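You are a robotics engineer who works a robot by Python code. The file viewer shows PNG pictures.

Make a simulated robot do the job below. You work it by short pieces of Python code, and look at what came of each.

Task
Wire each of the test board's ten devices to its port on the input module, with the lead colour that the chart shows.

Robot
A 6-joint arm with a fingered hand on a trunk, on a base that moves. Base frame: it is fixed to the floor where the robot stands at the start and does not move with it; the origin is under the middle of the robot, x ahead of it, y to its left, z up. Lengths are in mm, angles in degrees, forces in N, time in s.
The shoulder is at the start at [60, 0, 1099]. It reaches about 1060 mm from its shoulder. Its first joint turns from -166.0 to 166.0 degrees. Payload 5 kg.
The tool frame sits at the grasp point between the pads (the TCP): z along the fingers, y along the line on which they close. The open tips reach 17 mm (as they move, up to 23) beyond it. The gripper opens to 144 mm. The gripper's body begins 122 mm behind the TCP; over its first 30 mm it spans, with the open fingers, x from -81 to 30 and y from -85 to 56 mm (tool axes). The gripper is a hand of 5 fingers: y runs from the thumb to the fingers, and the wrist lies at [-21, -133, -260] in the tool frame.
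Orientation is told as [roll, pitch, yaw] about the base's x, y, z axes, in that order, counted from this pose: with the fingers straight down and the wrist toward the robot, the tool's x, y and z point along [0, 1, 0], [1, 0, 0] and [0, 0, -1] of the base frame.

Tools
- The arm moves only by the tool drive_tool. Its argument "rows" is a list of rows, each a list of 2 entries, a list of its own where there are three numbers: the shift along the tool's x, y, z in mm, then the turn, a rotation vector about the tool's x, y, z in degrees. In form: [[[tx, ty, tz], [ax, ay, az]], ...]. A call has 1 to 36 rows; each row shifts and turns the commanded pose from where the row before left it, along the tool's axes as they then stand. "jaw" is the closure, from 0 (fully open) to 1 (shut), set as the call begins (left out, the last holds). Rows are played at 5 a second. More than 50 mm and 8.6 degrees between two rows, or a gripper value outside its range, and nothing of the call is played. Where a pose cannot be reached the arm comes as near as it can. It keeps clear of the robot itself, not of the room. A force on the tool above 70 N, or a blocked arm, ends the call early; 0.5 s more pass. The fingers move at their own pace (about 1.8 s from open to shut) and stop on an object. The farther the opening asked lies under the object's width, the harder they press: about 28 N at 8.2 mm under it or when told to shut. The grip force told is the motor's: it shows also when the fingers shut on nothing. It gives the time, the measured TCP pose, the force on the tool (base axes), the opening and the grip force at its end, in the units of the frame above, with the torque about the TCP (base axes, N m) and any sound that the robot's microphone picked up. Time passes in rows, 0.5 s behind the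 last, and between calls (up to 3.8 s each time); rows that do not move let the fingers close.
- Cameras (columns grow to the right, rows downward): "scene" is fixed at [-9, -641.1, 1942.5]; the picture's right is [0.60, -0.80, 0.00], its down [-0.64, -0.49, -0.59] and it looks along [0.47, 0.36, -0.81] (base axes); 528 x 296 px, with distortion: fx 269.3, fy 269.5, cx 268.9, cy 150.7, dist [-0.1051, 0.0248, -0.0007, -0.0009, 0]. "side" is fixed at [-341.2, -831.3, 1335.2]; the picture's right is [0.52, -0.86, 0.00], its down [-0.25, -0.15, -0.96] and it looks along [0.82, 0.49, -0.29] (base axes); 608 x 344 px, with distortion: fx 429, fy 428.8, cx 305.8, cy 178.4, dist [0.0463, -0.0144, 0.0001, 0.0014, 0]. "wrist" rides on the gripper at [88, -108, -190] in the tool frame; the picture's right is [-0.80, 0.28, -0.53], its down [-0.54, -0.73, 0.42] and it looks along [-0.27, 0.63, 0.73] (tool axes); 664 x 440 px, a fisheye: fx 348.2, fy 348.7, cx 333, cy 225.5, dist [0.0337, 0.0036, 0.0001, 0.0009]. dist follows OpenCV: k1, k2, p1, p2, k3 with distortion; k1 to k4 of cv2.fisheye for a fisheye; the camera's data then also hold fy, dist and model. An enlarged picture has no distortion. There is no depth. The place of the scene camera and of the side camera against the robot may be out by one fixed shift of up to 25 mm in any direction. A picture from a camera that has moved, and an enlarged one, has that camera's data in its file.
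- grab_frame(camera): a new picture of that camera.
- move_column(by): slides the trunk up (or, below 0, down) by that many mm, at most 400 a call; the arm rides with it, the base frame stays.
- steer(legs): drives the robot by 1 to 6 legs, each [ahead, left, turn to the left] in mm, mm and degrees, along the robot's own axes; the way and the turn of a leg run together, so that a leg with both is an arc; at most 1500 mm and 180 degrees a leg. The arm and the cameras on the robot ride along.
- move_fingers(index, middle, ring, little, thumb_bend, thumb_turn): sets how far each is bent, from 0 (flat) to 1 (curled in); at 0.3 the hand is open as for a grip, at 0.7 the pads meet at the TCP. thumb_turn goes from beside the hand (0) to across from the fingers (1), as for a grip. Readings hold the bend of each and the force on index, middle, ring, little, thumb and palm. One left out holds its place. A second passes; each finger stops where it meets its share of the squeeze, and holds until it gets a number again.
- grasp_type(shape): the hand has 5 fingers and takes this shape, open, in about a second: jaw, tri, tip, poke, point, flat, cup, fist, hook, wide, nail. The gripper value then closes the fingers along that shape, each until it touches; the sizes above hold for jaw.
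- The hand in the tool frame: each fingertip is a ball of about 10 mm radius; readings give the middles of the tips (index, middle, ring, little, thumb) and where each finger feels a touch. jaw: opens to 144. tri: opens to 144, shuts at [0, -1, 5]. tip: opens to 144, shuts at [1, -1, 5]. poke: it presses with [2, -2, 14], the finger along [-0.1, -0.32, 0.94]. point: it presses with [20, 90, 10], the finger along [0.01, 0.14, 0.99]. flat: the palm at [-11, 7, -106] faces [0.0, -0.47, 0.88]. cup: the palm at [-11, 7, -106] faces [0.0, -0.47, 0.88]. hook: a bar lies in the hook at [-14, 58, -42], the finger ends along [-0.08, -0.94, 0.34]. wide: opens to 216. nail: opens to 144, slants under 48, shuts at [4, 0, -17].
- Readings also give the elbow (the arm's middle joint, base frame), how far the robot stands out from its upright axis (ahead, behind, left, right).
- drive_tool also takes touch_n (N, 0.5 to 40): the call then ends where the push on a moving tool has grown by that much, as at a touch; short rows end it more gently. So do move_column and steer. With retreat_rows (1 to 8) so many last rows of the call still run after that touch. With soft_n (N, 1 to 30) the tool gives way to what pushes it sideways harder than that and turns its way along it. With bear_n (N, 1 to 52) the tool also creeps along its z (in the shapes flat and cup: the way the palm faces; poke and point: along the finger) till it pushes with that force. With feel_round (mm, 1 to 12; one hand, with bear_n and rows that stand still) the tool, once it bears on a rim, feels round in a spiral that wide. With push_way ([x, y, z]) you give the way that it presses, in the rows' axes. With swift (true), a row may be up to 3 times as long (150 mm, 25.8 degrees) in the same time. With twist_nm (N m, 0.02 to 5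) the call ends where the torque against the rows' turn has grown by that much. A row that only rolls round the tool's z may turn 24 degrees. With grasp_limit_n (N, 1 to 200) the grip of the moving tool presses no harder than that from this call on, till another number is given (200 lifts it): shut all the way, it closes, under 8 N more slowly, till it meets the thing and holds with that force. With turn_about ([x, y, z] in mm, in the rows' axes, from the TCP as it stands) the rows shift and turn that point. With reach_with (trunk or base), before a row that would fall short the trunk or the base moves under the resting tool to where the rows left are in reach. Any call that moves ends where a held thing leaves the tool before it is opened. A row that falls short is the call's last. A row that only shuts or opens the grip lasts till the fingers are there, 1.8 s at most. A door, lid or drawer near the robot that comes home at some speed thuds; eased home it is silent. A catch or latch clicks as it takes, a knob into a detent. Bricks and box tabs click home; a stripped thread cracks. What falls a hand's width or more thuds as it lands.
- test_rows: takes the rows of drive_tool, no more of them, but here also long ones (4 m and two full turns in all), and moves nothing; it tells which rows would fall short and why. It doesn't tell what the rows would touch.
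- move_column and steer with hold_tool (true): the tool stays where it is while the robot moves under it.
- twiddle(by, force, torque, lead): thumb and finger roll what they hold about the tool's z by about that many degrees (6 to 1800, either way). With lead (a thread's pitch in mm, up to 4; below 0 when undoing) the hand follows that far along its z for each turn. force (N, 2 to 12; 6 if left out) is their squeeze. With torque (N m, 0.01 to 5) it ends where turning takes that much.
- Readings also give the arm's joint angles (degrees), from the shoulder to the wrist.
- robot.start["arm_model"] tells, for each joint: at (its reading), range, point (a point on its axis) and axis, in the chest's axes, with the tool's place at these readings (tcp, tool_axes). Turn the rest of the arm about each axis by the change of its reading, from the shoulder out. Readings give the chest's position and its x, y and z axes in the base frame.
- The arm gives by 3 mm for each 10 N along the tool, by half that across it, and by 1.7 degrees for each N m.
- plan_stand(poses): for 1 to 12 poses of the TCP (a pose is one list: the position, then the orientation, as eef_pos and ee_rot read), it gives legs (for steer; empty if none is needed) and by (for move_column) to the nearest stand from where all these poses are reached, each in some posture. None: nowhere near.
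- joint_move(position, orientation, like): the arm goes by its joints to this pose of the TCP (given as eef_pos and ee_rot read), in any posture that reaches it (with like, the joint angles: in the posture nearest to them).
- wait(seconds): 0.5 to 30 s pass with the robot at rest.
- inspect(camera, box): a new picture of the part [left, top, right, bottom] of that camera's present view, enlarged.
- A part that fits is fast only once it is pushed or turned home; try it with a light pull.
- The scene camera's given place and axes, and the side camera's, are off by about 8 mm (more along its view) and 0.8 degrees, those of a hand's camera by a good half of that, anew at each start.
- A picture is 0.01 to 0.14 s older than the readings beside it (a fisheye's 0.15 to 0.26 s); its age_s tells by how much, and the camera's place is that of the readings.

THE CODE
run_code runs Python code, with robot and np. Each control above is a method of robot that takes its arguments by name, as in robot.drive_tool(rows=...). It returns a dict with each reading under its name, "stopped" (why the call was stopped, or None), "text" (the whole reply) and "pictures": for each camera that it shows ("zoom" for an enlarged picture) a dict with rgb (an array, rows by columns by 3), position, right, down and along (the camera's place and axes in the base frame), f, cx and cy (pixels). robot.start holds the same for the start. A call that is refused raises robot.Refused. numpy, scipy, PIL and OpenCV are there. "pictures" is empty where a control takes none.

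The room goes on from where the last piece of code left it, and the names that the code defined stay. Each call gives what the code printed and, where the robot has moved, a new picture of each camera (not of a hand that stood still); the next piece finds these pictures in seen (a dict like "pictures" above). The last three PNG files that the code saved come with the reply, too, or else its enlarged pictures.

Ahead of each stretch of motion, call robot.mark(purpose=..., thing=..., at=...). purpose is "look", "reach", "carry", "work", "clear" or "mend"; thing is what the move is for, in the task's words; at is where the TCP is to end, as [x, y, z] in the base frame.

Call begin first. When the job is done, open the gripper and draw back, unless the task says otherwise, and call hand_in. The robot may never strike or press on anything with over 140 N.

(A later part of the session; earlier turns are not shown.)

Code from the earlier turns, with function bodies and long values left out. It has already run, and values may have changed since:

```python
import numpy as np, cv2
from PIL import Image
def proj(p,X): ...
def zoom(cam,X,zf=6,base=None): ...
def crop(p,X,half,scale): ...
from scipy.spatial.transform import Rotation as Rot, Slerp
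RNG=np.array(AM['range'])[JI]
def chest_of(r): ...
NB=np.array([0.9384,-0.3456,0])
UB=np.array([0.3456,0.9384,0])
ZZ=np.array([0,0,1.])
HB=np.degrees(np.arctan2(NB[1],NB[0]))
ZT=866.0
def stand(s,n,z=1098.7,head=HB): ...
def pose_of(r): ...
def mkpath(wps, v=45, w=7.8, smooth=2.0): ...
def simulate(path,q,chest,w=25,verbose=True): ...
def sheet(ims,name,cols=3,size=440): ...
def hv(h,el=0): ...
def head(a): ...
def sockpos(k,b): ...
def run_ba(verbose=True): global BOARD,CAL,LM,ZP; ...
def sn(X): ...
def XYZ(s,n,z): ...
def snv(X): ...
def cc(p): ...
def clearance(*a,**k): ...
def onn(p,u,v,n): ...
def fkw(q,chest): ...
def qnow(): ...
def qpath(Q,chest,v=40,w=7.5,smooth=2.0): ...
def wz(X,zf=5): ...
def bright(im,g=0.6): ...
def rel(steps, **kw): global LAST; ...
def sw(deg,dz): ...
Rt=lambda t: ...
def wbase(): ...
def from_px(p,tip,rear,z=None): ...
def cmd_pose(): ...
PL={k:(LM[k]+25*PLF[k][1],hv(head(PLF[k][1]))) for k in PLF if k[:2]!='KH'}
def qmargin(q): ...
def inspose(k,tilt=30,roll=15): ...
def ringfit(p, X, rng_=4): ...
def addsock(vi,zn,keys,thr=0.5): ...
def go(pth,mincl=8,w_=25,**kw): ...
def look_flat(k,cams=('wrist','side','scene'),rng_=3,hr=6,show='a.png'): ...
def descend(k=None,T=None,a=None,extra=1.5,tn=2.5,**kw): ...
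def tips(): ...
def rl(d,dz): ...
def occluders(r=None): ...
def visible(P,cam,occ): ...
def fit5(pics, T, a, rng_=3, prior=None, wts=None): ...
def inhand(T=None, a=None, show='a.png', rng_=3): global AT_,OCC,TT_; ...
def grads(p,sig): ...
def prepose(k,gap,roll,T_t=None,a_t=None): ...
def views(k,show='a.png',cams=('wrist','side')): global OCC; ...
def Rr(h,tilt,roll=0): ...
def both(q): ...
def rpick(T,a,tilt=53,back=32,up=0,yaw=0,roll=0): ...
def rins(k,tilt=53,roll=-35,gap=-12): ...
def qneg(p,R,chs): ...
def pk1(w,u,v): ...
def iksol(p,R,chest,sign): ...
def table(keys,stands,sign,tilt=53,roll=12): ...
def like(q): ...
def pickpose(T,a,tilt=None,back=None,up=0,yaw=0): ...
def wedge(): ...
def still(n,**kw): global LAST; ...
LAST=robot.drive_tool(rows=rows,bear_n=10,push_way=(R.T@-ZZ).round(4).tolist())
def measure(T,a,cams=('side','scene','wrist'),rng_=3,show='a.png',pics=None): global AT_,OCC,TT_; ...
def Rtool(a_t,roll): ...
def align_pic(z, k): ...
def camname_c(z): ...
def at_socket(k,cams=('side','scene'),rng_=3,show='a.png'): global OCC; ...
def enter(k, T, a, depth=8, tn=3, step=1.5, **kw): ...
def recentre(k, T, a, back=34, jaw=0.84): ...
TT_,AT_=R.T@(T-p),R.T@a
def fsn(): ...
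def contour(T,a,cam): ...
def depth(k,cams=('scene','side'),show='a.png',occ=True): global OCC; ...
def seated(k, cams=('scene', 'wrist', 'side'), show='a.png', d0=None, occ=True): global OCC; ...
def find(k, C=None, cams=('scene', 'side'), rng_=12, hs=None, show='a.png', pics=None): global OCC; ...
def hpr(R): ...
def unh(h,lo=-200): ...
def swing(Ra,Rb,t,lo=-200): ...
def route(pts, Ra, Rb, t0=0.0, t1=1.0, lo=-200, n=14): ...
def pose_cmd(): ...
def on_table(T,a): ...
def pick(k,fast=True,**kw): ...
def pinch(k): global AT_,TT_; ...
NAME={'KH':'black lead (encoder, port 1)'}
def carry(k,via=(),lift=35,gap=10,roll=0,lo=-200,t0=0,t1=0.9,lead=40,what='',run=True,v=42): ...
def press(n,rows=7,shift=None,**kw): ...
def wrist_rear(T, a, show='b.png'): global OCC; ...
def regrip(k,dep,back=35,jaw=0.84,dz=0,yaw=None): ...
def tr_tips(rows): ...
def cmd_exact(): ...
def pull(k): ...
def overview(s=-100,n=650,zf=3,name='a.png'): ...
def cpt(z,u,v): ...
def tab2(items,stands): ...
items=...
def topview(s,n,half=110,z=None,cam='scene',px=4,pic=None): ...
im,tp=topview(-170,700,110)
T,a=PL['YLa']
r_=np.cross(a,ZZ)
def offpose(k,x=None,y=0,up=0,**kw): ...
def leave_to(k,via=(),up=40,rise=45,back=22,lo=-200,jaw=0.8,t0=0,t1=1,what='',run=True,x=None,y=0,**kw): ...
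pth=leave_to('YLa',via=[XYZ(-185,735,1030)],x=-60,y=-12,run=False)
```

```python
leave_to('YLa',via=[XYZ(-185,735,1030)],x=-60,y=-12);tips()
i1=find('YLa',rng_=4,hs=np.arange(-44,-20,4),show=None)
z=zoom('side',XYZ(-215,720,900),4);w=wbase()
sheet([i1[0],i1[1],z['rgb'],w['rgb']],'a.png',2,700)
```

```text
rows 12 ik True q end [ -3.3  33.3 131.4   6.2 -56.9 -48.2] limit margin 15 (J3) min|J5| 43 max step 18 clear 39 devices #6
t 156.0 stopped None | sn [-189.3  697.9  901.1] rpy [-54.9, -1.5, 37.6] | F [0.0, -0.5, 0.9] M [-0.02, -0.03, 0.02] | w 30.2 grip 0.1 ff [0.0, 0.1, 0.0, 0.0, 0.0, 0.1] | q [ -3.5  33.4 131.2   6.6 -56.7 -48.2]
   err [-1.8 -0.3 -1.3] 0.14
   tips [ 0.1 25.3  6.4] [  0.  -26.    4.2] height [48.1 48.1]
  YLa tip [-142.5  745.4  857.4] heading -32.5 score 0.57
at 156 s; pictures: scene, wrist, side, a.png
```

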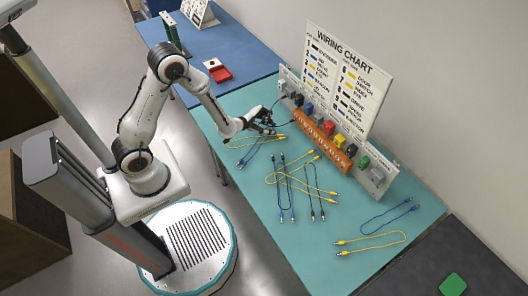

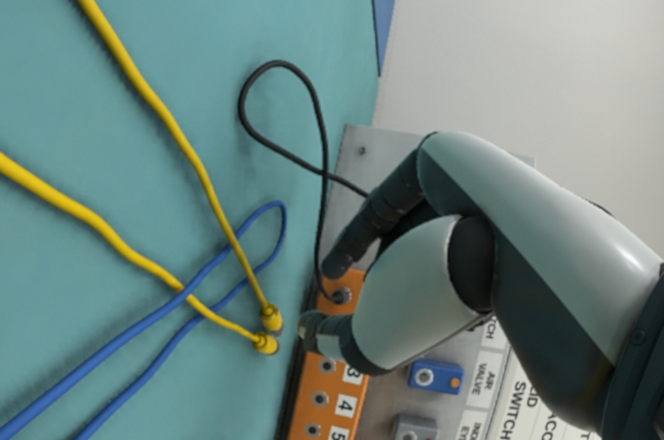

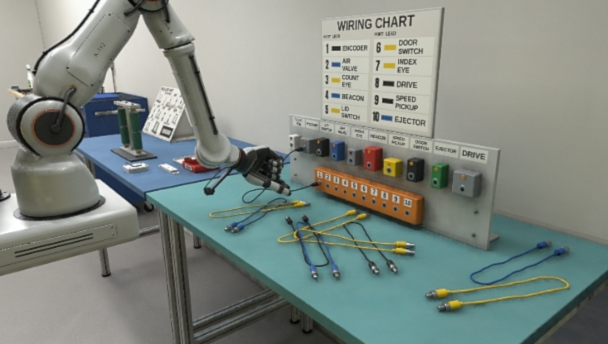

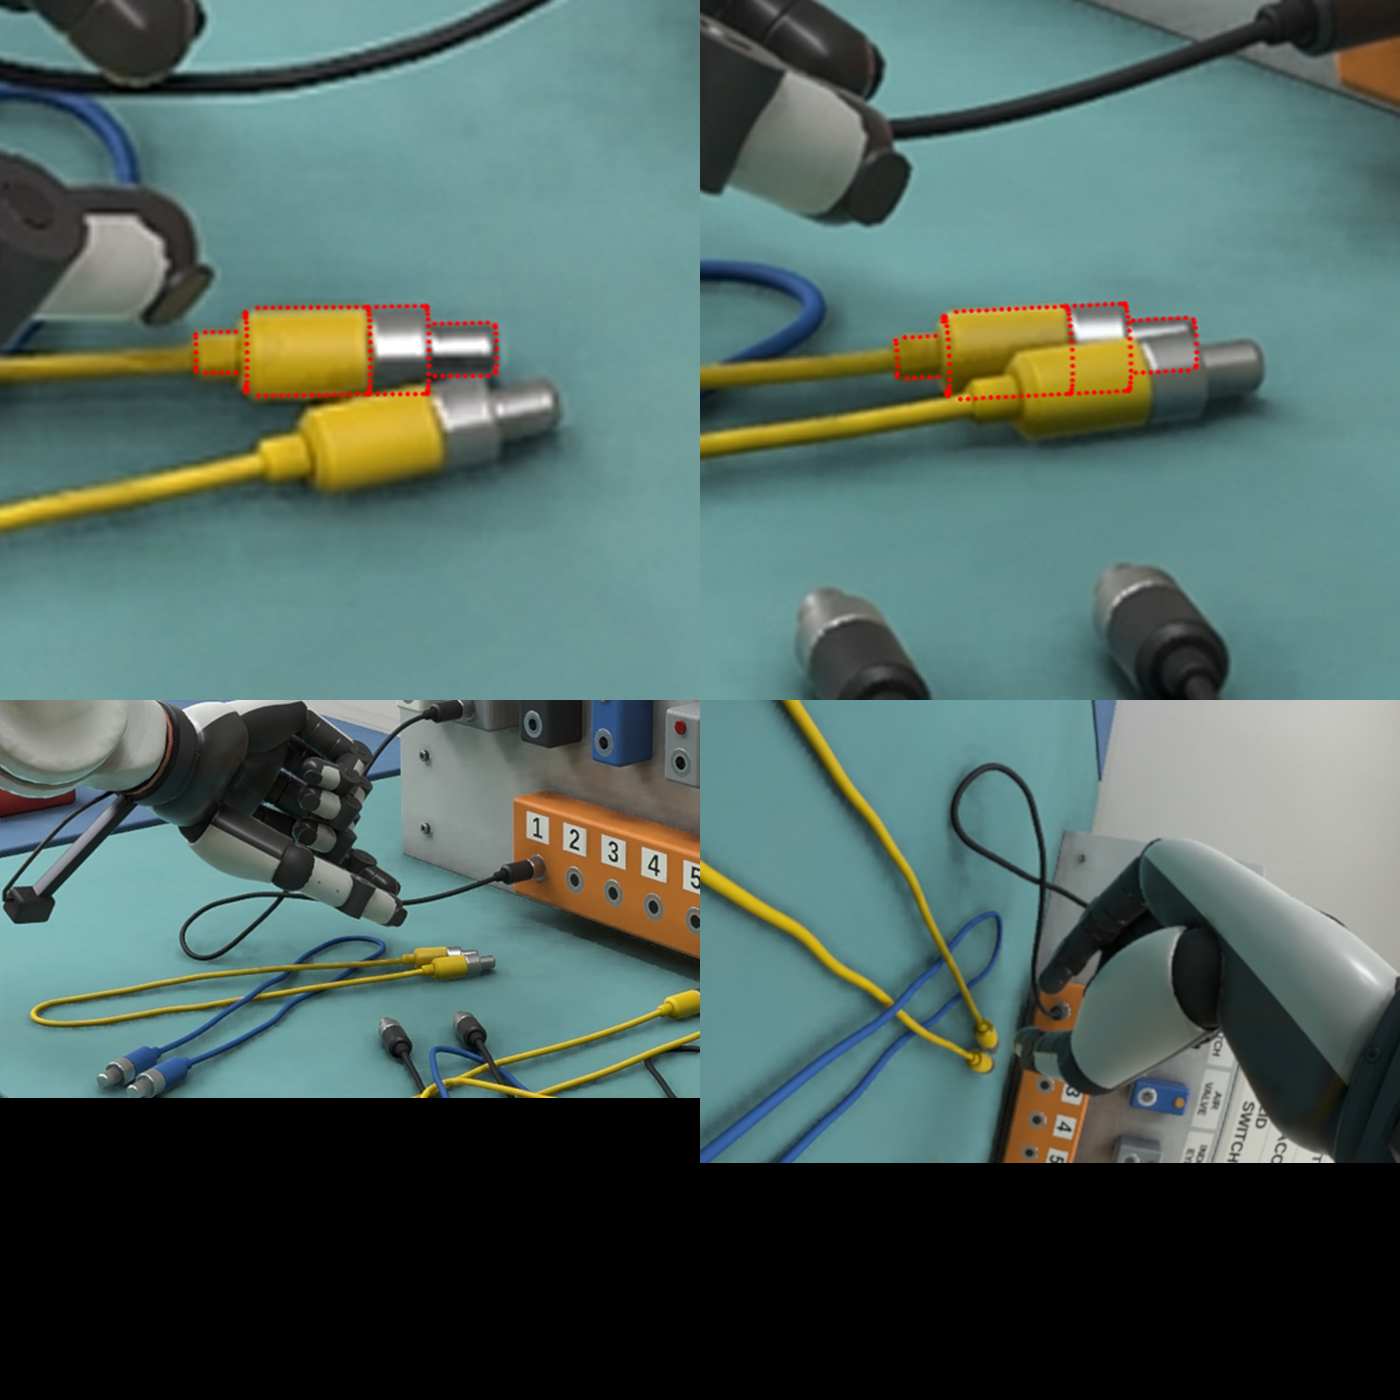

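```python
X0=XYZ(-205,730,882)
zA=cc(zoom('scene',X0,6));zB=cc(zoom('side',X0,6));zC=cc(zoom('wrist',X0,3,wbase()))
def dark(z,thr=70):
    g=z['rgb'].astype(float);m=(g.max(2)<thr).astype(np.float32);return cv2.GaussianBlur(m,(0,0),1.5)
from scipy.ndimage import map_coordinates
D=[dark(z) for z in (zA,zB,zC)]
for n in range(775,670,-10):
    S,Z=np.meshgrid(np.arange(-260,-160,1.),np.arange(852,900,1.));P=XYZ(0,n,0)+S.reshape(-1,1)*(-UB)+Z.reshape(-1,1)*ZZ
    sc=np.ones(len(P))
    for z,d in zip((zA,zB,zC),D):
        uv=proj(z,P);sc*=0.05+map_coordinates(d,[uv[:,1],uv[:,0]],order=1,cval=0.3)
    m=sc>0.9*sc.max();print(n,snv(P[m]).mean(0).round(),snv(P[m]).std(0).round(),round(sc.max(),2))
p,R=pose_of(LAST);print([sn(p+R@f).round() for f in np.array(LAST['fingertips'])[[0,4]]])
sheet([zA['rgb'],zB['rgb'],zC['rgb']],'a.png',3,520)
```

```text
775 [-179.  775.  894.] [1. 0. 1.] 0.84
765 [-180.  765.  893.] [1. 0. 1.] 0.84
755 [-182.  755.  892.] [0. 0. 0.] 0.79
745 [-184.  745.  890.] [1. 0. 1.] 0.54
735 [-258.  735.  872.] [1. 0. 1.] 1.16
725 [-242.  725.  879.] [19.  0.  8.] 1.16
715 [-235.  715.  882.] [17.  0.  8.] 1.16
705 [-224.  705.  898.] [3. 0. 1.] 1.16
695 [-171.  695.  893.] [16.  0.  2.] 1.08
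685 [-197.  685.  888.] [1. 0. 1.] 1.14
675 [-190.  675.  894.] [5. 0. 2.] 1.16
[array([-208.,  716.,  898.]), array([-166.,  687.,  898.])]
at 156 s; pictures: a.png
```

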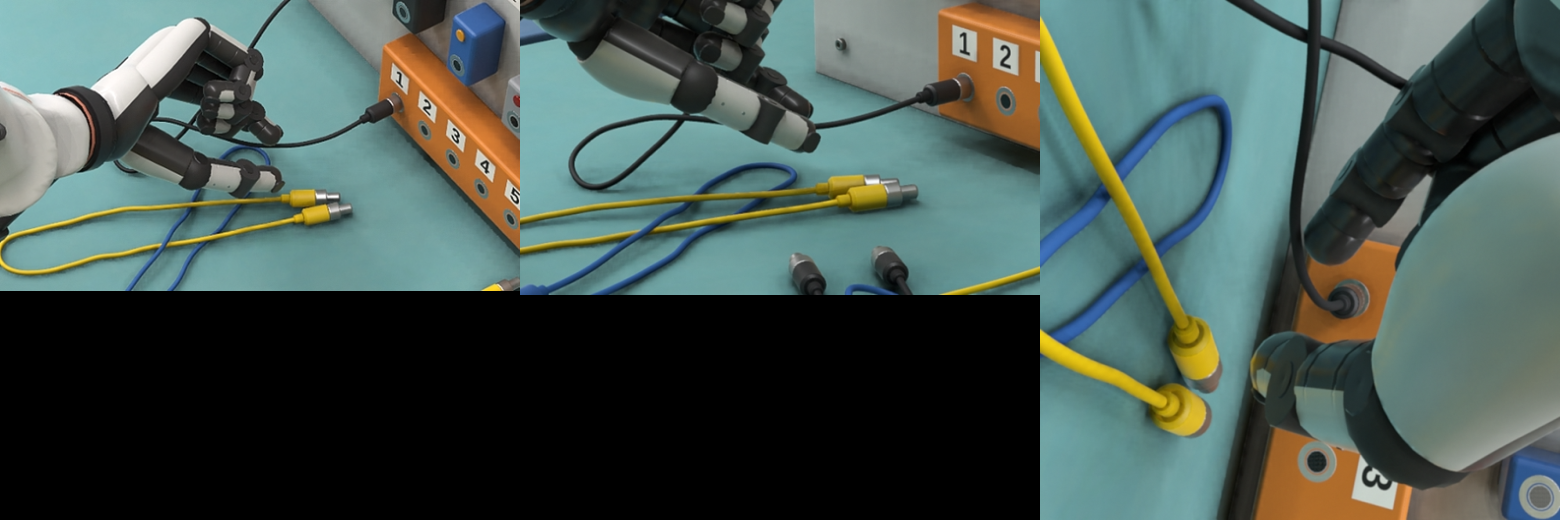

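```python
p,R=pose_cmd()
robot.mark(purpose='reach',thing=NAME['YL']+' plug',at=pickpose(*PL['YLa'])[0].round().tolist())
wps=[(p,R),offpose('YLa',-60,-3,44)+(9,),offpose('YLa',-60,5,40)+(9,),offpose('YLa',-60,5,16)+(9,),offpose('YLa',-60,-4,8)+(6,),offpose('YLa',-60,-4.7,4.5)+(4,)]
go(mkpath(wps,45,8,1),jaw=0.9,touch_n=4);tips()
z=zoom('scene',XYZ(-180,710,865),6);z2=zoom('side',XYZ(-180,710,865),6);w=zoom('wrist',XYZ(-175,700,865),3,wbase())
sheet([z['rgb'],z2['rgb'],w['rgb']],'a.png',2,700)
```

```text
rows 9 ik True q end [ -2.3  39.4 129.9   7.3 -62.4 -47.1] limit margin 14 (J3) min|J5| 57 max step 2 clear 29 table #25
t 159.0 stopped None | sn [-180.6  692.7  867.2] rpy [-54.9, -1.5, 37.6] | F [-0.9, 0.4, -0.6] M [0.02, 0.0, 0.0] | w 15.9 grip 0.0 ff [0.0, 0.0, 0.0, 0.0, 0.1, 0.0] | q [ -2.2  39.  130.    7.2 -61.9 -47.1]
   err [ 0.6 -1.2  0.3] 0.17
   tips [ 1.1 15.4  5.3] [  0.3 -19.5   4.4] height [13.8 14. ]
at 159 s; pictures: scene, wrist, side, a.png
```

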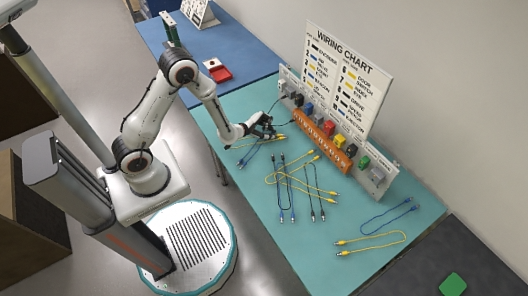

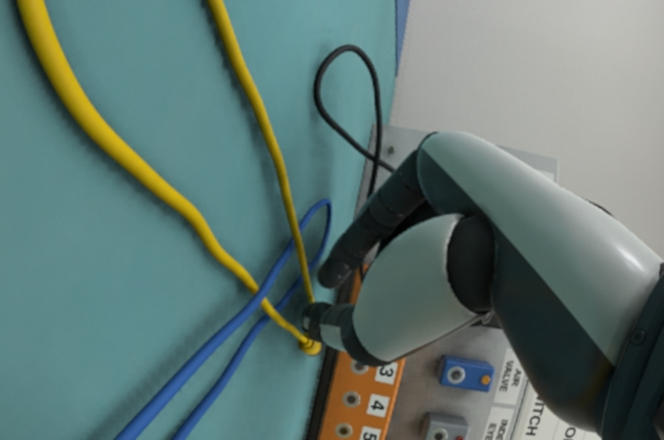

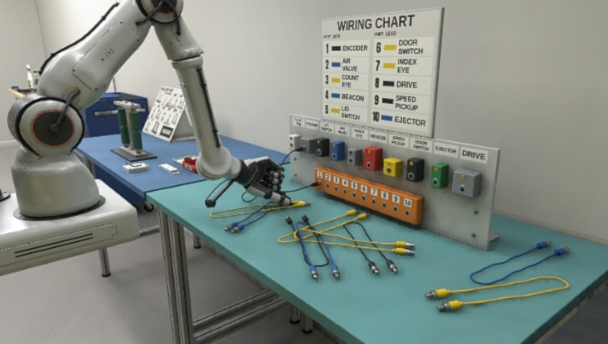

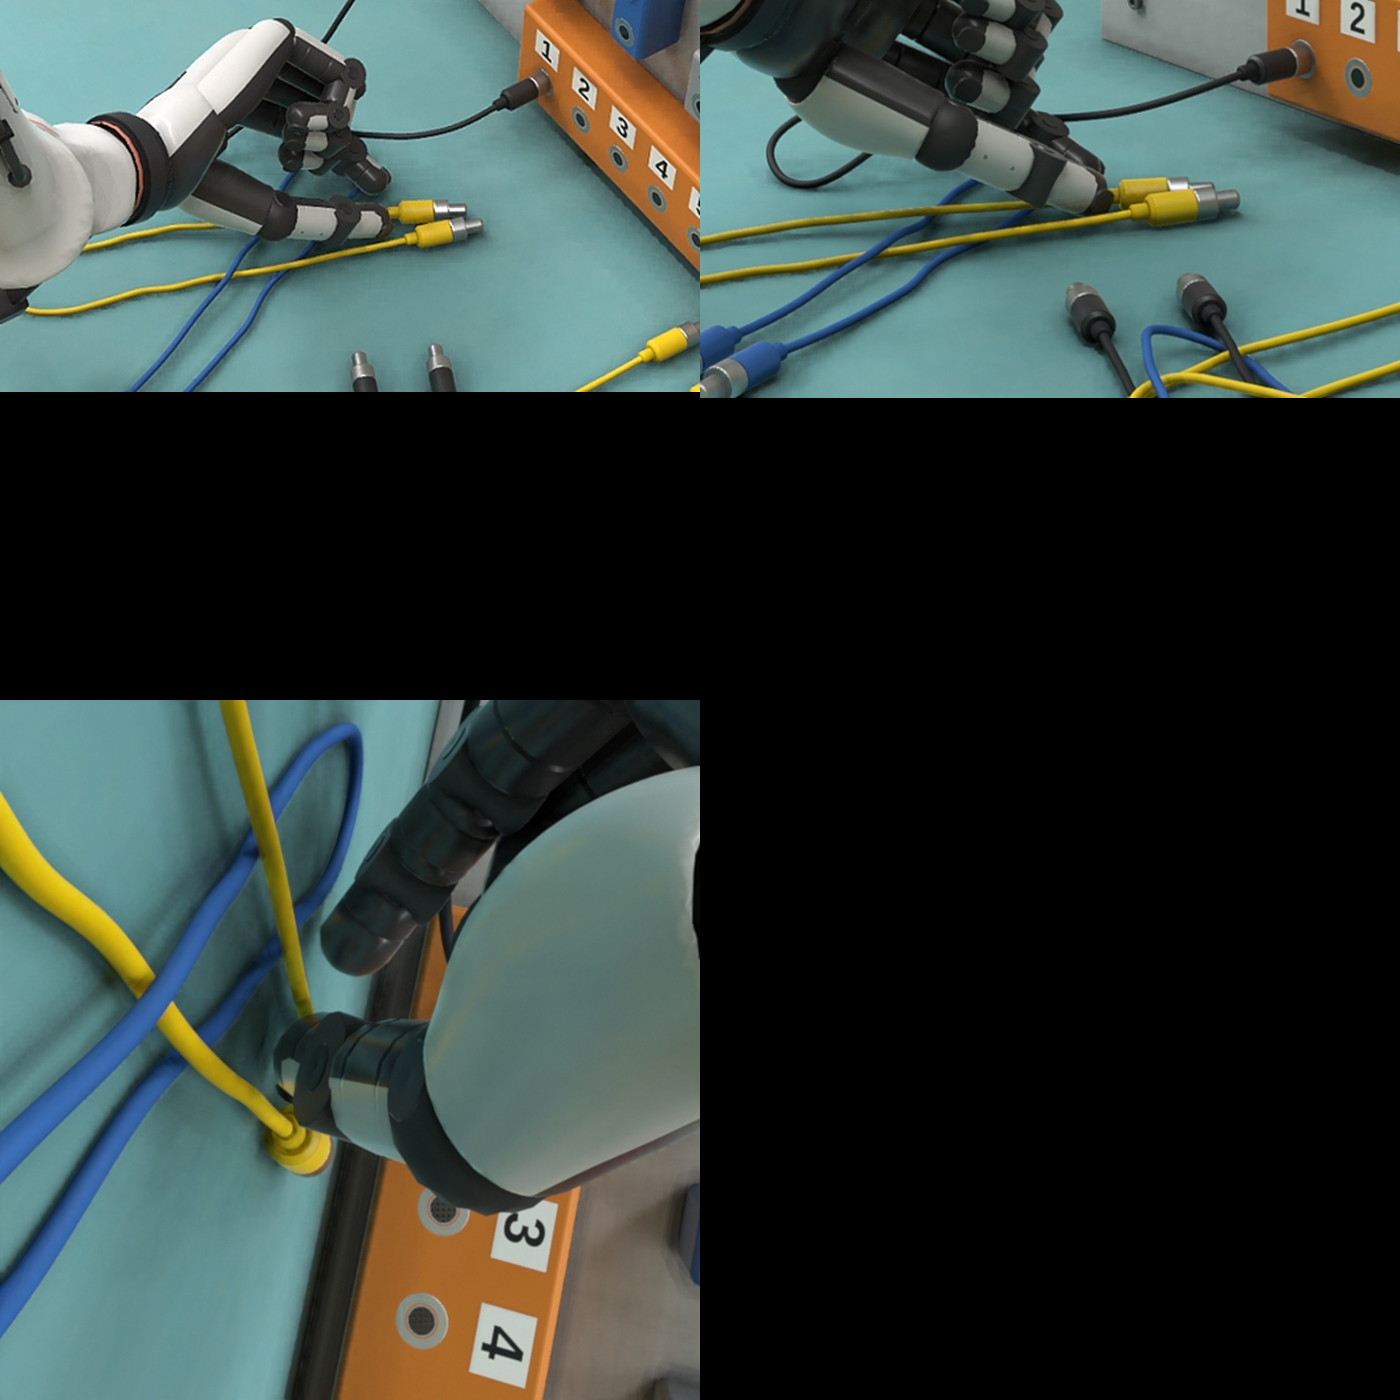

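```python
p,R=pose_cmd()
wps=[(p,R),offpose('YLa',-60,1,3)+(4,),offpose('YLa',-52,2,2.5)+(6,),offpose('YLa',-33,0,2)+(6,),offpose('YLa',-32,0,-1.5)+(1.5,)]
go(mkpath(wps,45,8,1),jaw=0.78,touch_n=4);tips()
i1=find('YLa',rng_=4,hs=np.arange(-44,-20,4),show=None)
w=zoom('wrist',XYZ(-160,715,865),3,wbase())
sheet(i1+[w['rgb']],'a.png',3,500)
```

```text
rows 10 ik True q end [  0.6  41.6 126.1   3.1 -60.5 -46.6] limit margin 17 (J3) min|J5| 60 max step 1 clear 23 table #25
t 161.7 stopped stopped in row 10: the force on the tool changed by as much as was asked; the commanded pose now lies on the row's line, as far along as the tool got | sn [-162.   715.6  865. ] rpy [-55.3, -1.3, 37.9] | F [0.1, 0.9, 3.4] M [-0.1, -0.01, 0.04] | w 30.2 grip 0.1 ff [0.0, 0.0, 0.0, 0.0, 2.9, 0.0] | q [  0.7  41.  126.3   2.9 -60.3 -46.9]
   err [0.3 0.5 4.1] 0.39
   touch [None, None, None, None, [3.5, -30.9, 18.3]]
   tips [ 0.2 26.   6.1] [ -1.1 -27.2   3.5] height [12.1 13.4]
  YLa tip [-140.4  750.7  857.4] heading -26.8 score 0.66
at 162 s; pictures: scene, wrist, side, a.png
```

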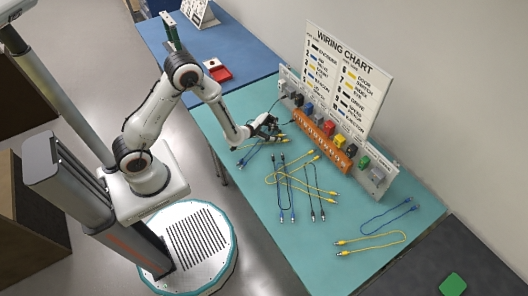

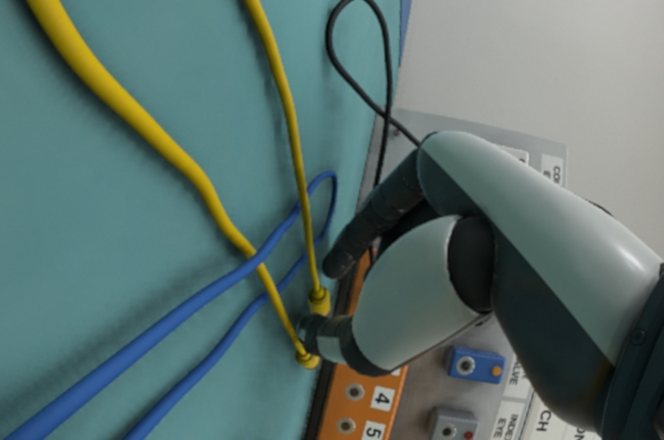

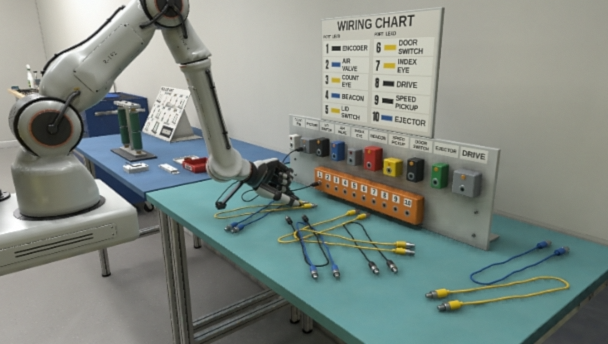

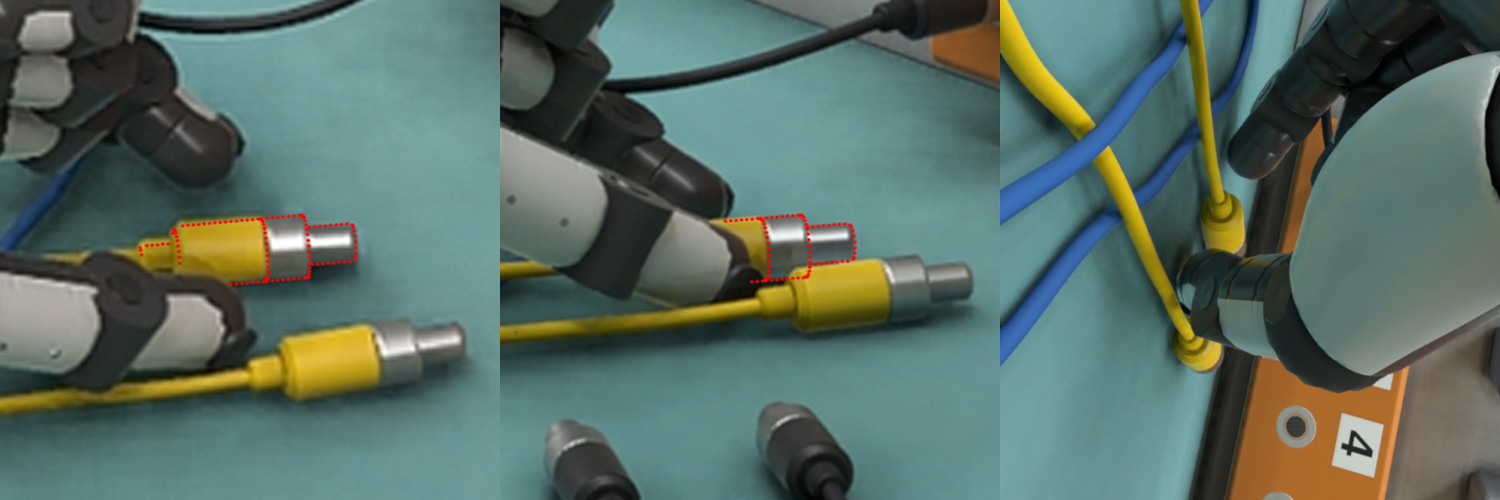

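```python
p,R=pose_of(LAST);pg,Rg_=offpose('YLa',-32,-0.5,2.6)
go([(p,R),((p+pg)/2+0.5*ZZ,Slerp([0,1],Rot.from_matrix([R,Rg_]))([0.5]).as_matrix()[0]),(pg,Rg_)]);tips()
print(pinch('YLa'))
i1=find('YLa',rng_=4,hs=np.arange(-40,-16,4),show=None)
w=zoom('wrist',XYZ(-156,722,865),4,wbase())
sheet(i1+[w['rgb']],'a.png',3,500)
```

```text
rows 2 ik True q end [  4.8  41.3 125.1  -8.6 -59.9 -43.6] limit margin 21 (J3) min|J5| 60 max step 6 clear 27 table #25
t 162.9 stopped None | sn [-159.4  719.2  865.3] rpy [-55.1, -1.4, 43.7] | F [-1.6, 1.6, 6.2] M [-0.17, 0.11, -0.03] | w 30.7 grip 0.2 ff [0.1, 0.0, 0.0, 0.1, 5.6, 0.0] | q [  4.7  41.1 125.2  -8.6 -59.9 -43.7]
   err [-1.8  0.3  0.3] 0.32
   touch [None, None, None, None, [6.1, -32.4, 17.9]]
   tips [ 0.2 26.   6.1] [ -0.2 -27.2   4.9] height [12.4 12.1]
t 165.2 stopped None | sn [-158.5  719.1  863.2] rpy [-55.2, -2.0, 43.7] | F [0.5, 3.0, 7.1] M [0.08, -0.12, 0.04] | w 1.1 grip 5.0 ff [12.5, 0.0, 0.1, 0.1, 7.2, 0.0] | q [  4.9  41.5 125.   -8.9 -60.7 -43. ]
   touch [[2.7, 11.9, 11.7], None, None, None, [1.2, -7.5, 6.4]]
   tips [ 1.2 14.8  6.8] [ -1.3 -15.    5.2] height [ 9.  10.9]
   touch-tip [ 1.5 -2.9  4.9] [2.5 7.5 1.2] tips apart 29.9
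True
  YLa tip [-141.7  752.6  857.4] heading -27.9 score 0.56
at 165 s; pictures: scene, wrist, side, a.png
```

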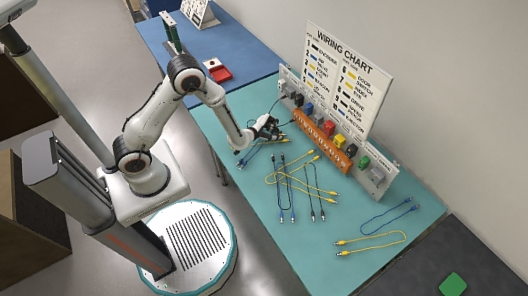

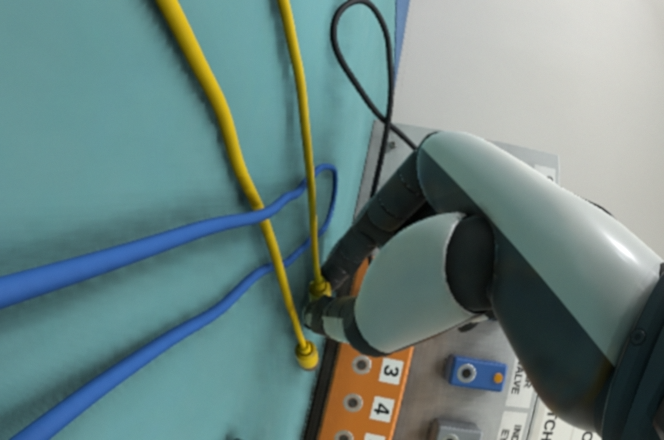

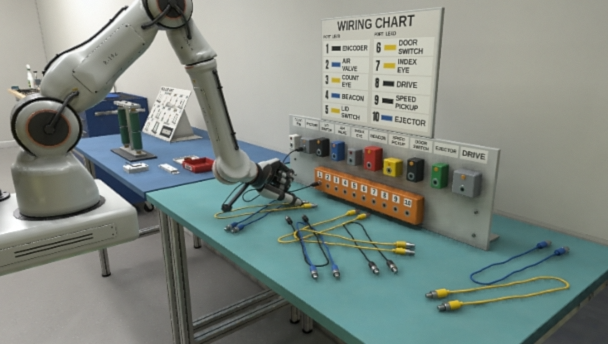

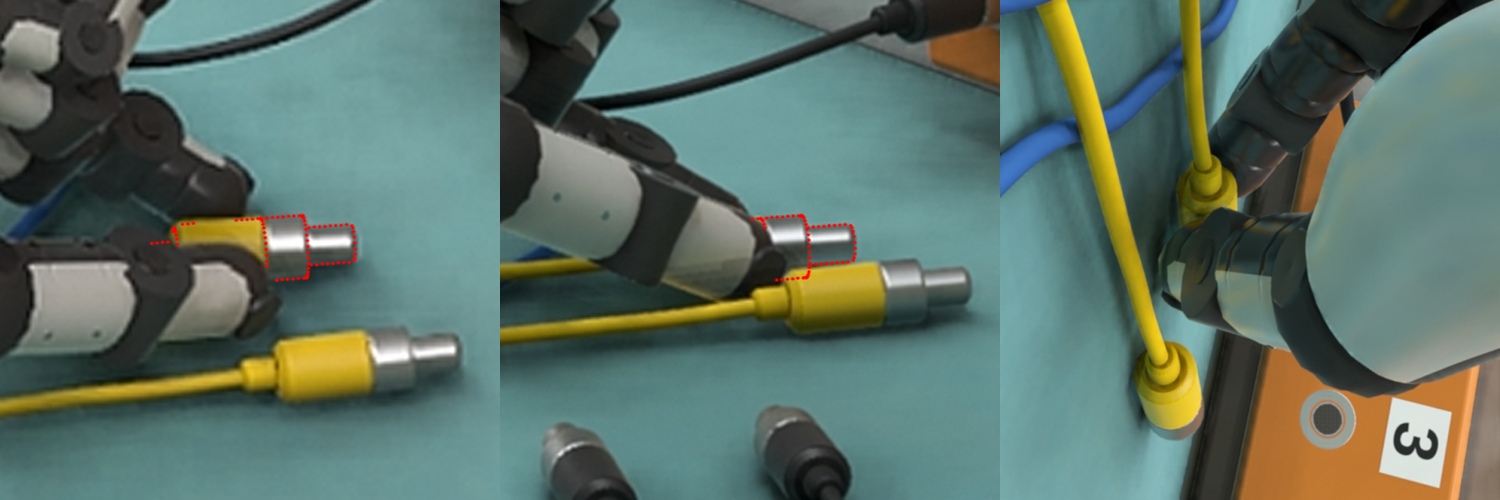

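```python
def regmem(k):
    global TT_,AT_
    T,a=PL[k];p,R=pose_of(LAST);TT_,AT_=R.T@(T-p),R.T@a;print('   in hand',TT_,AT_)
regmem('YLa')
def carry(k,via=(),lift=35,gap=10,roll=0,lo=-200,t0=0,t1=0.9,lead=40,what='',run=True,v=42,side=0*ZZ):
    p,R=pose_cmd();pe,Re=prepose(k,gap,roll);p1=p+[0,0,lift]+side
    wps=[(p,R),(p+[0,0,10],R,8),(p1,R,20)]+route([p1]+list(via)+[pe-lead*NB+[0,0,6]],R,Re,t0,t1,lo)[1:]+[(pe,Re,18)]
    pth=mkpath(wps,v,8.0,2)
    if not run: simulate(pth,qnow(),chest_of(LAST),12);return pth
    robot.mark(purpose='carry',thing=what or k,at=prepose(k,-12,roll)[0].round().tolist())
    go(pth,w_=12,grasp_limit_n=14);wedge();return not LAST['stopped']
carry('D1',via=[XYZ(-165,705,990),XYZ(-215,715,1040),XYZ(-300,730,1035)],side=-12*UB,what=NAME['YL']+' plug to COUNT EYE')
T,a=at_socket('D1')
```

```text
in hand [-16.6  -0.3  34.1] [-0.6 -0.   0.8]
rows 15 ik True q end [ -4.1  30.5 109.7 -56.3 -44.3 -14.1] limit margin 18 (J3) min|J5| 44 max step 10 clear 20 table #25
t 168.7 stopped None | sn [-333.6  785.2 1007.1] rpy [-54.8, 0.0, 71.1] | F [0.3, -1.0, 0.3] M [0.01, -0.03, -0.06] | w 1.0 grip 5.9 ff [9.5, 0.1, 0.0, 0.1, 9.3, 0.0] | q [ -4.4  30.1 109.6 -56.8 -43.4 -13.2]
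   err [-1.2  1.1  1.3] 0.6
   touch [[2.2, 7.0, 7.5], None, None, None, [1.1, -6.9, 7.5]]
   touch-tip [ 1.7 -6.3  1.2] [2.6 9.6 2.5] tips apart 29.9
   sockets side [('D1', [0.2, 0.1], 0.58), ('D3', [-0.0, 0.1], 0.48)]
   sockets scene [('D1', [0.1, -0.0], 0.61), ('D3', [0.1, -0.5], 0.42)]
   in hand: tip [-16.1   0.6  36. ] tilt 56.1 yaw 2.6 pinch 33.9 behind tip, axis off pinch [3.3 0.7 2.2] [0.5, 0.55] [72, 64]
   tip minus socket (s,n,z) [-1.8 -7.7 -0.5] axis: right -3.4 up -1.3 deg
at 169 s; pictures: scene, wrist, side, a.png
```

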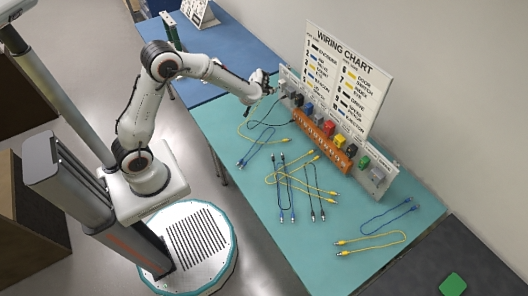

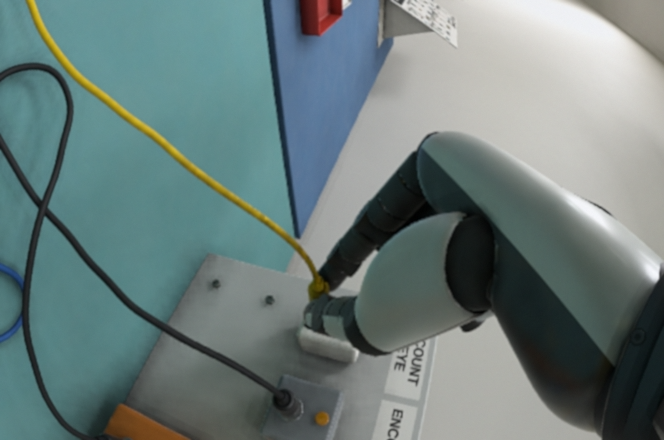

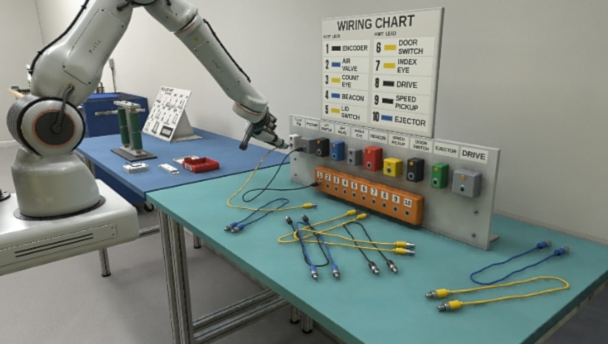

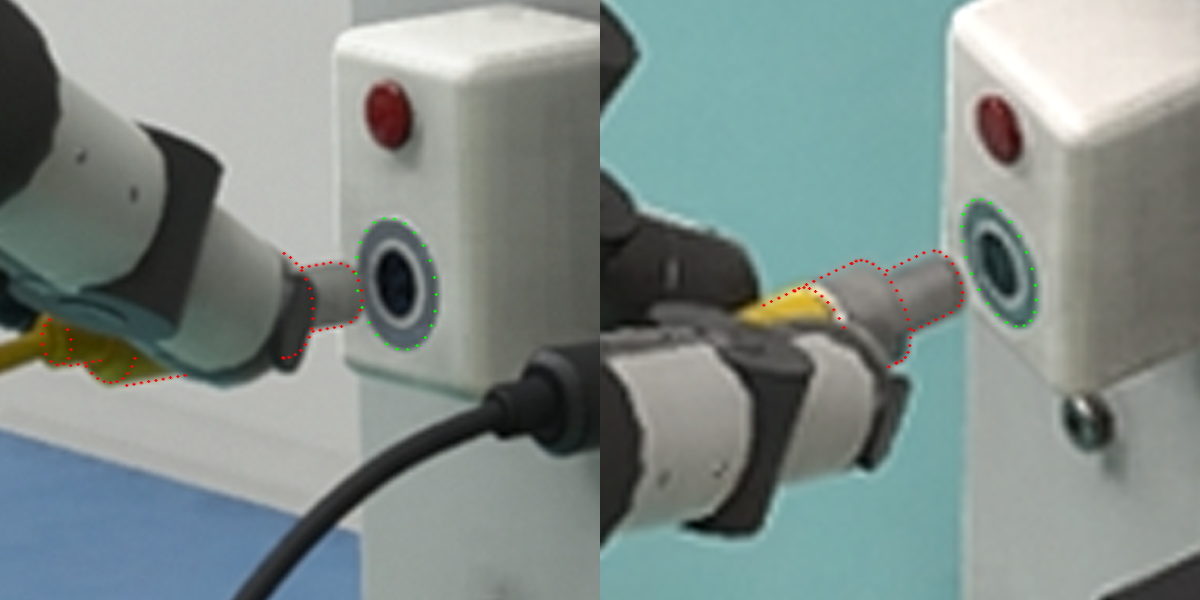

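```python
robot.mark(purpose='work',thing=NAME['YL']+' plug into COUNT EYE',at=prepose('D1',-12,0)[0].round().tolist())
p,R=pose_of(LAST);TT_,AT_=R.T@(T-p),R.T@a
enter('D1',T,a,depth=10,tn=6);print(fsn())
T,a=at_socket('D1')
```

```text
rows 10 ik True q end [ -5.8  31.6 108.3 -50.2 -40.7 -18.6] limit margin 36 (J3) min|J5| 41 max step 5 clear 39 devices #6
t 171.3 stopped stopped in row 10: the force on the tool changed by as much as was asked; the commanded pose now lies on the row's line, as far along as the tool got | sn [-335.4  799.5 1005.8] rpy [-56.3, -0.1, 68.0] | F [-1.9, -0.1, 0.9] M [0.01, -0.01, 0.01] | w 0.0 grip 14.4 ff [15.7, 0.0, 0.0, 0.0, 15.4, 0.0] | q [ -5.7  31.2 108.9 -50.2 -41.2 -18.8]
   err [-1.2 -2.8 -0.9] 0.4
   touch [[2.7, 7.7, 8.6], None, None, None, [2.5, -6.7, 7.1]]
   tip by the readings [-1.5  6.7 -0.8]
   touch-tip [-0.5 -6.6  1.3] [2.8 8.  2.8] tips apart 29.4
[ 0.7 -1.8  0.9]
   sockets side [('D3', [0.0, 0.1], 0.43)]
   sockets scene [('D3', [0.1, -0.5], 0.44)]
   in hand: tip [-13.    3.8  37.6] tilt 59.5 yaw 6.9 pinch 35.0 behind tip, axis off pinch [ 3.2 -0.2  1.9] [0.59, 0.51] [53, 48]
   tip minus socket (s,n,z) [-4.6  6.5 -4.2] axis: right -4.7 up -3.1 deg
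at 171 s; pictures: scene, wrist, side, a.png
```

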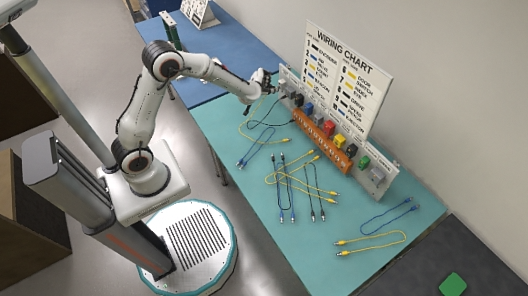

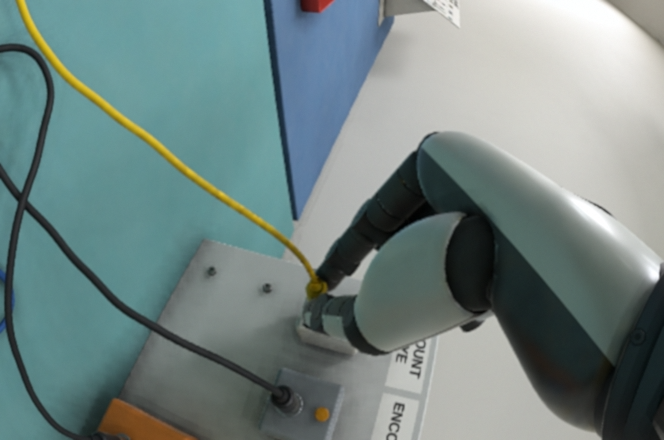

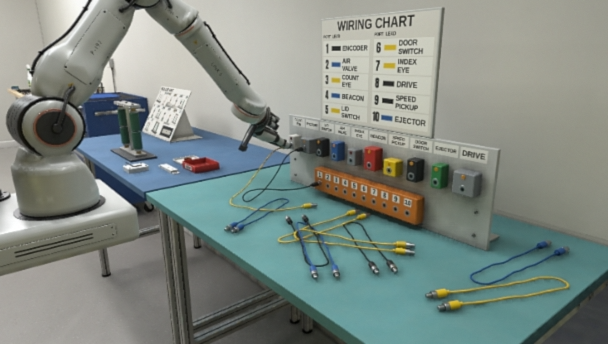

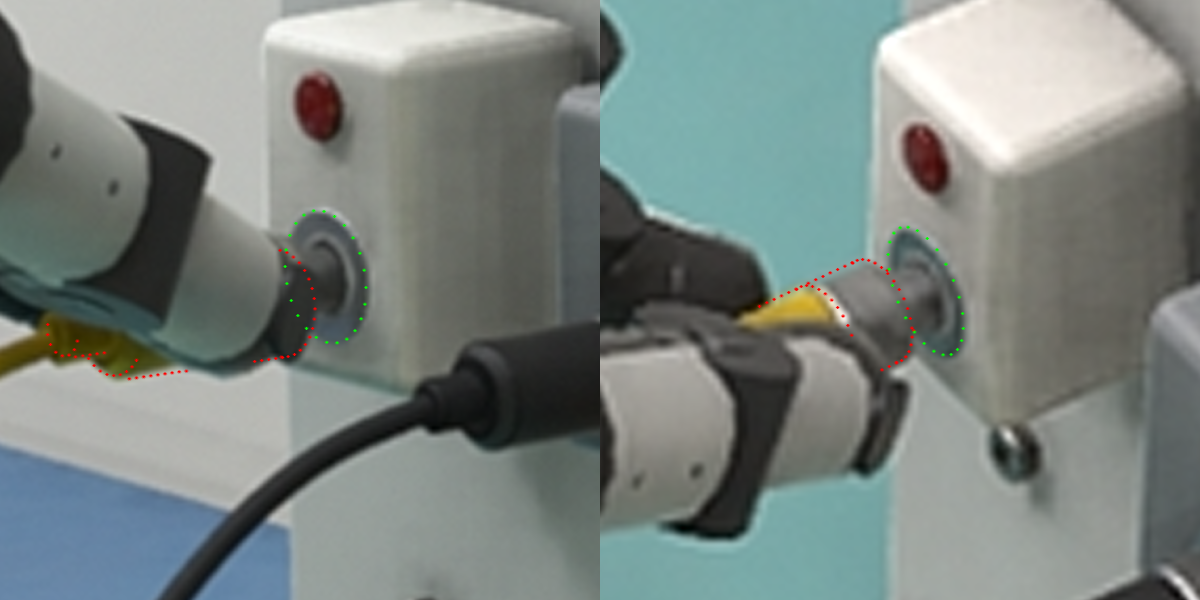

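```python
T=regrip('D1',6,back=35,jaw=0.84,dz=-2.5);d=wrist_rear(T,NB)
X=sockpos('D1',BOARD);z=zoom('side',X-20*NB,6);z2=zoom('scene',X-20*NB,6)
def close2(k,name='a.png',half=45):
    X=sockpos(k,BOARD);ims=[]
    for c in ('side','scene'):
        z=cc(zoom(c,X-15*NB,6));s=z['f']/((X-z['position'])@z['along']);ims.append(np.ascontiguousarray(crop(z,X-15*NB,half*s,560/(2*half*s))['rgb']))
    sheet(ims,name,2,560)
close2('D1')
```

```text
shift [ 1.6 -0.7 -5.1] yaw 2.2313787783481303
rows 4 ik True q end [ -4.7  32.5 108.  -52.6 -43.7 -17.3] limit margin 38 (J3) min|J5| 41 max step 1 clear 42 devices #6
t 173.6 stopped None | sn [-333.5  798.6 1000.1] rpy [-56.1, 0.2, 70.2] | F [-0.2, 0.7, -1.0] M [0.0, 0.01, -0.02] | w 21.1 grip 0.2 ff [0.0, 0.0, 0.1, 0.0, 0.0, 0.0] | q [ -4.7  32.1 108.2 -53.2 -43.3 -16.9]
   err [ 0.3 -0.2 -0.6] 0.36
   tips [ 1.3 21.8  5.9] [  0.1 -22.8   4.3] height [145.8 147.8]
   wrist: plug axis against pinch: right -2.6 up -1.5 (score 0.75)
at 174 s; pictures: scene, wrist, side, b.png, a.png
```

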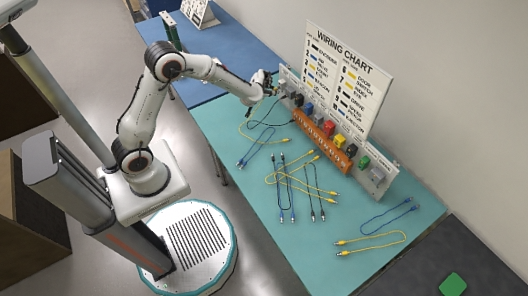

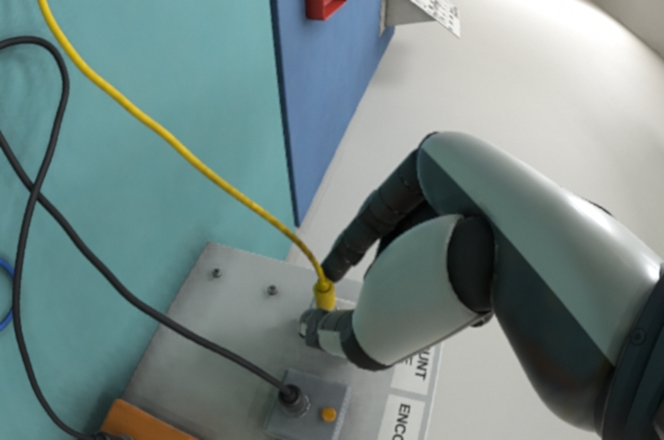

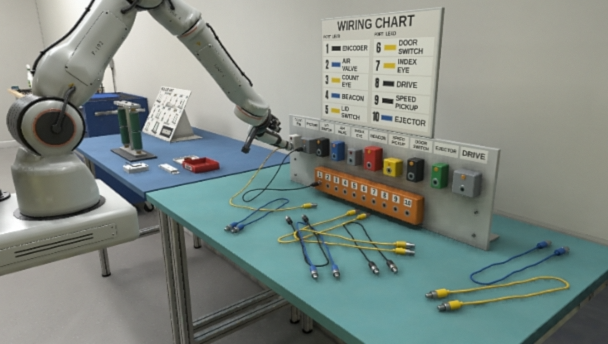

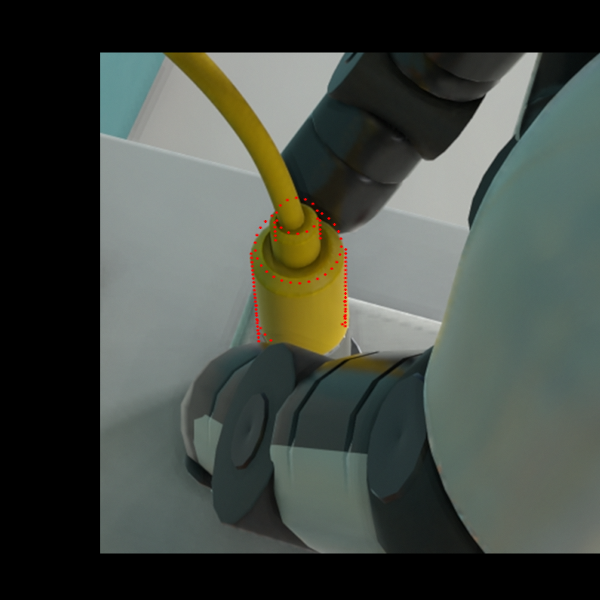

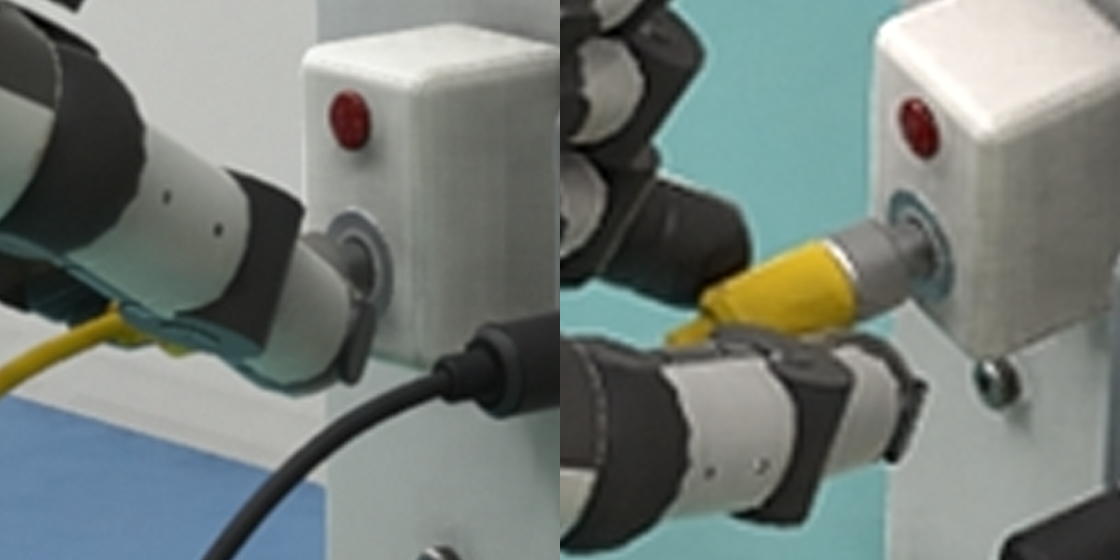

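```python
still(2,jaw=1.0,grasp_limit_n=28);wedge();print(fsn())
ok=press(22,shift=1.6*ZZ)
if ok: pull('D1')
close2('D1')
```

```text
t 175.1 stopped None | sn [-331.3  798.8 1001.6] rpy [-56.2, 0.2, 70.1] | F [1.8, -1.5, 0.4] M [-0.02, -0.03, -0.04] | w 8.3 grip 28.4 ff [23.8, 0.0, 0.1, 0.1, 26.2, 0.1] | q [ -4.7  32.1 108.2 -53.1 -43.2 -16.9]
   touch [[0.3, 6.6, 5.4], None, None, None, [-0.5, -7.3, 3.5]]
   touch-tip [-3.  -6.6 -0.5] [-0.7  7.8 -1.2] tips apart 28.5
[0.8 2.2 0.4]
t 176.8 stopped None | sn [-333.9  806.3 1002.2] rpy [-55.7, 0.3, 70.2] | F [-17.2, 5.2, 0.7] M [-0.01, 0.05, 0.02] | w 8.2 grip 27.6 ff [28.2, 0.1, 0.0, 0.0, 29.5, 0.0] | q [ -4.6  33.3 105.7 -55.9 -42.5 -14.3]
    heard snap
   touch [[2.0, 7.2, 4.7], None, None, None, [1.5, -7.8, 2.9]]
   touch-tip [-1.3 -6.  -1.2] [-0.8  7.3 -1.4] tips apart 28.4
   F [  0.9 -17.9   0.7] advance [-2.6  7.5  0.6] heard snap
t 178.1 stopped None | sn [-334.   804.8 1001.9] rpy [-56.1, 0.1, 70.2] | F [2.5, -0.5, 0.1] M [0.01, -0.01, -0.01] | w 8.1 grip 28.0 ff [25.5, 0.1, 0.0, 0.1, 26.4, 0.0] | q [ -4.6  32.8 106.7 -54.2 -42.9 -15.8]
   touch [[0.0, 6.6, 5.2], None, None, None, [0.3, -7.5, 3.1]]
   pull [-0.4  2.5  0.1] moved [-0.1 -1.5 -0.3] HOLDS
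at 178 s; pictures: scene, wrist, side, a.png
```

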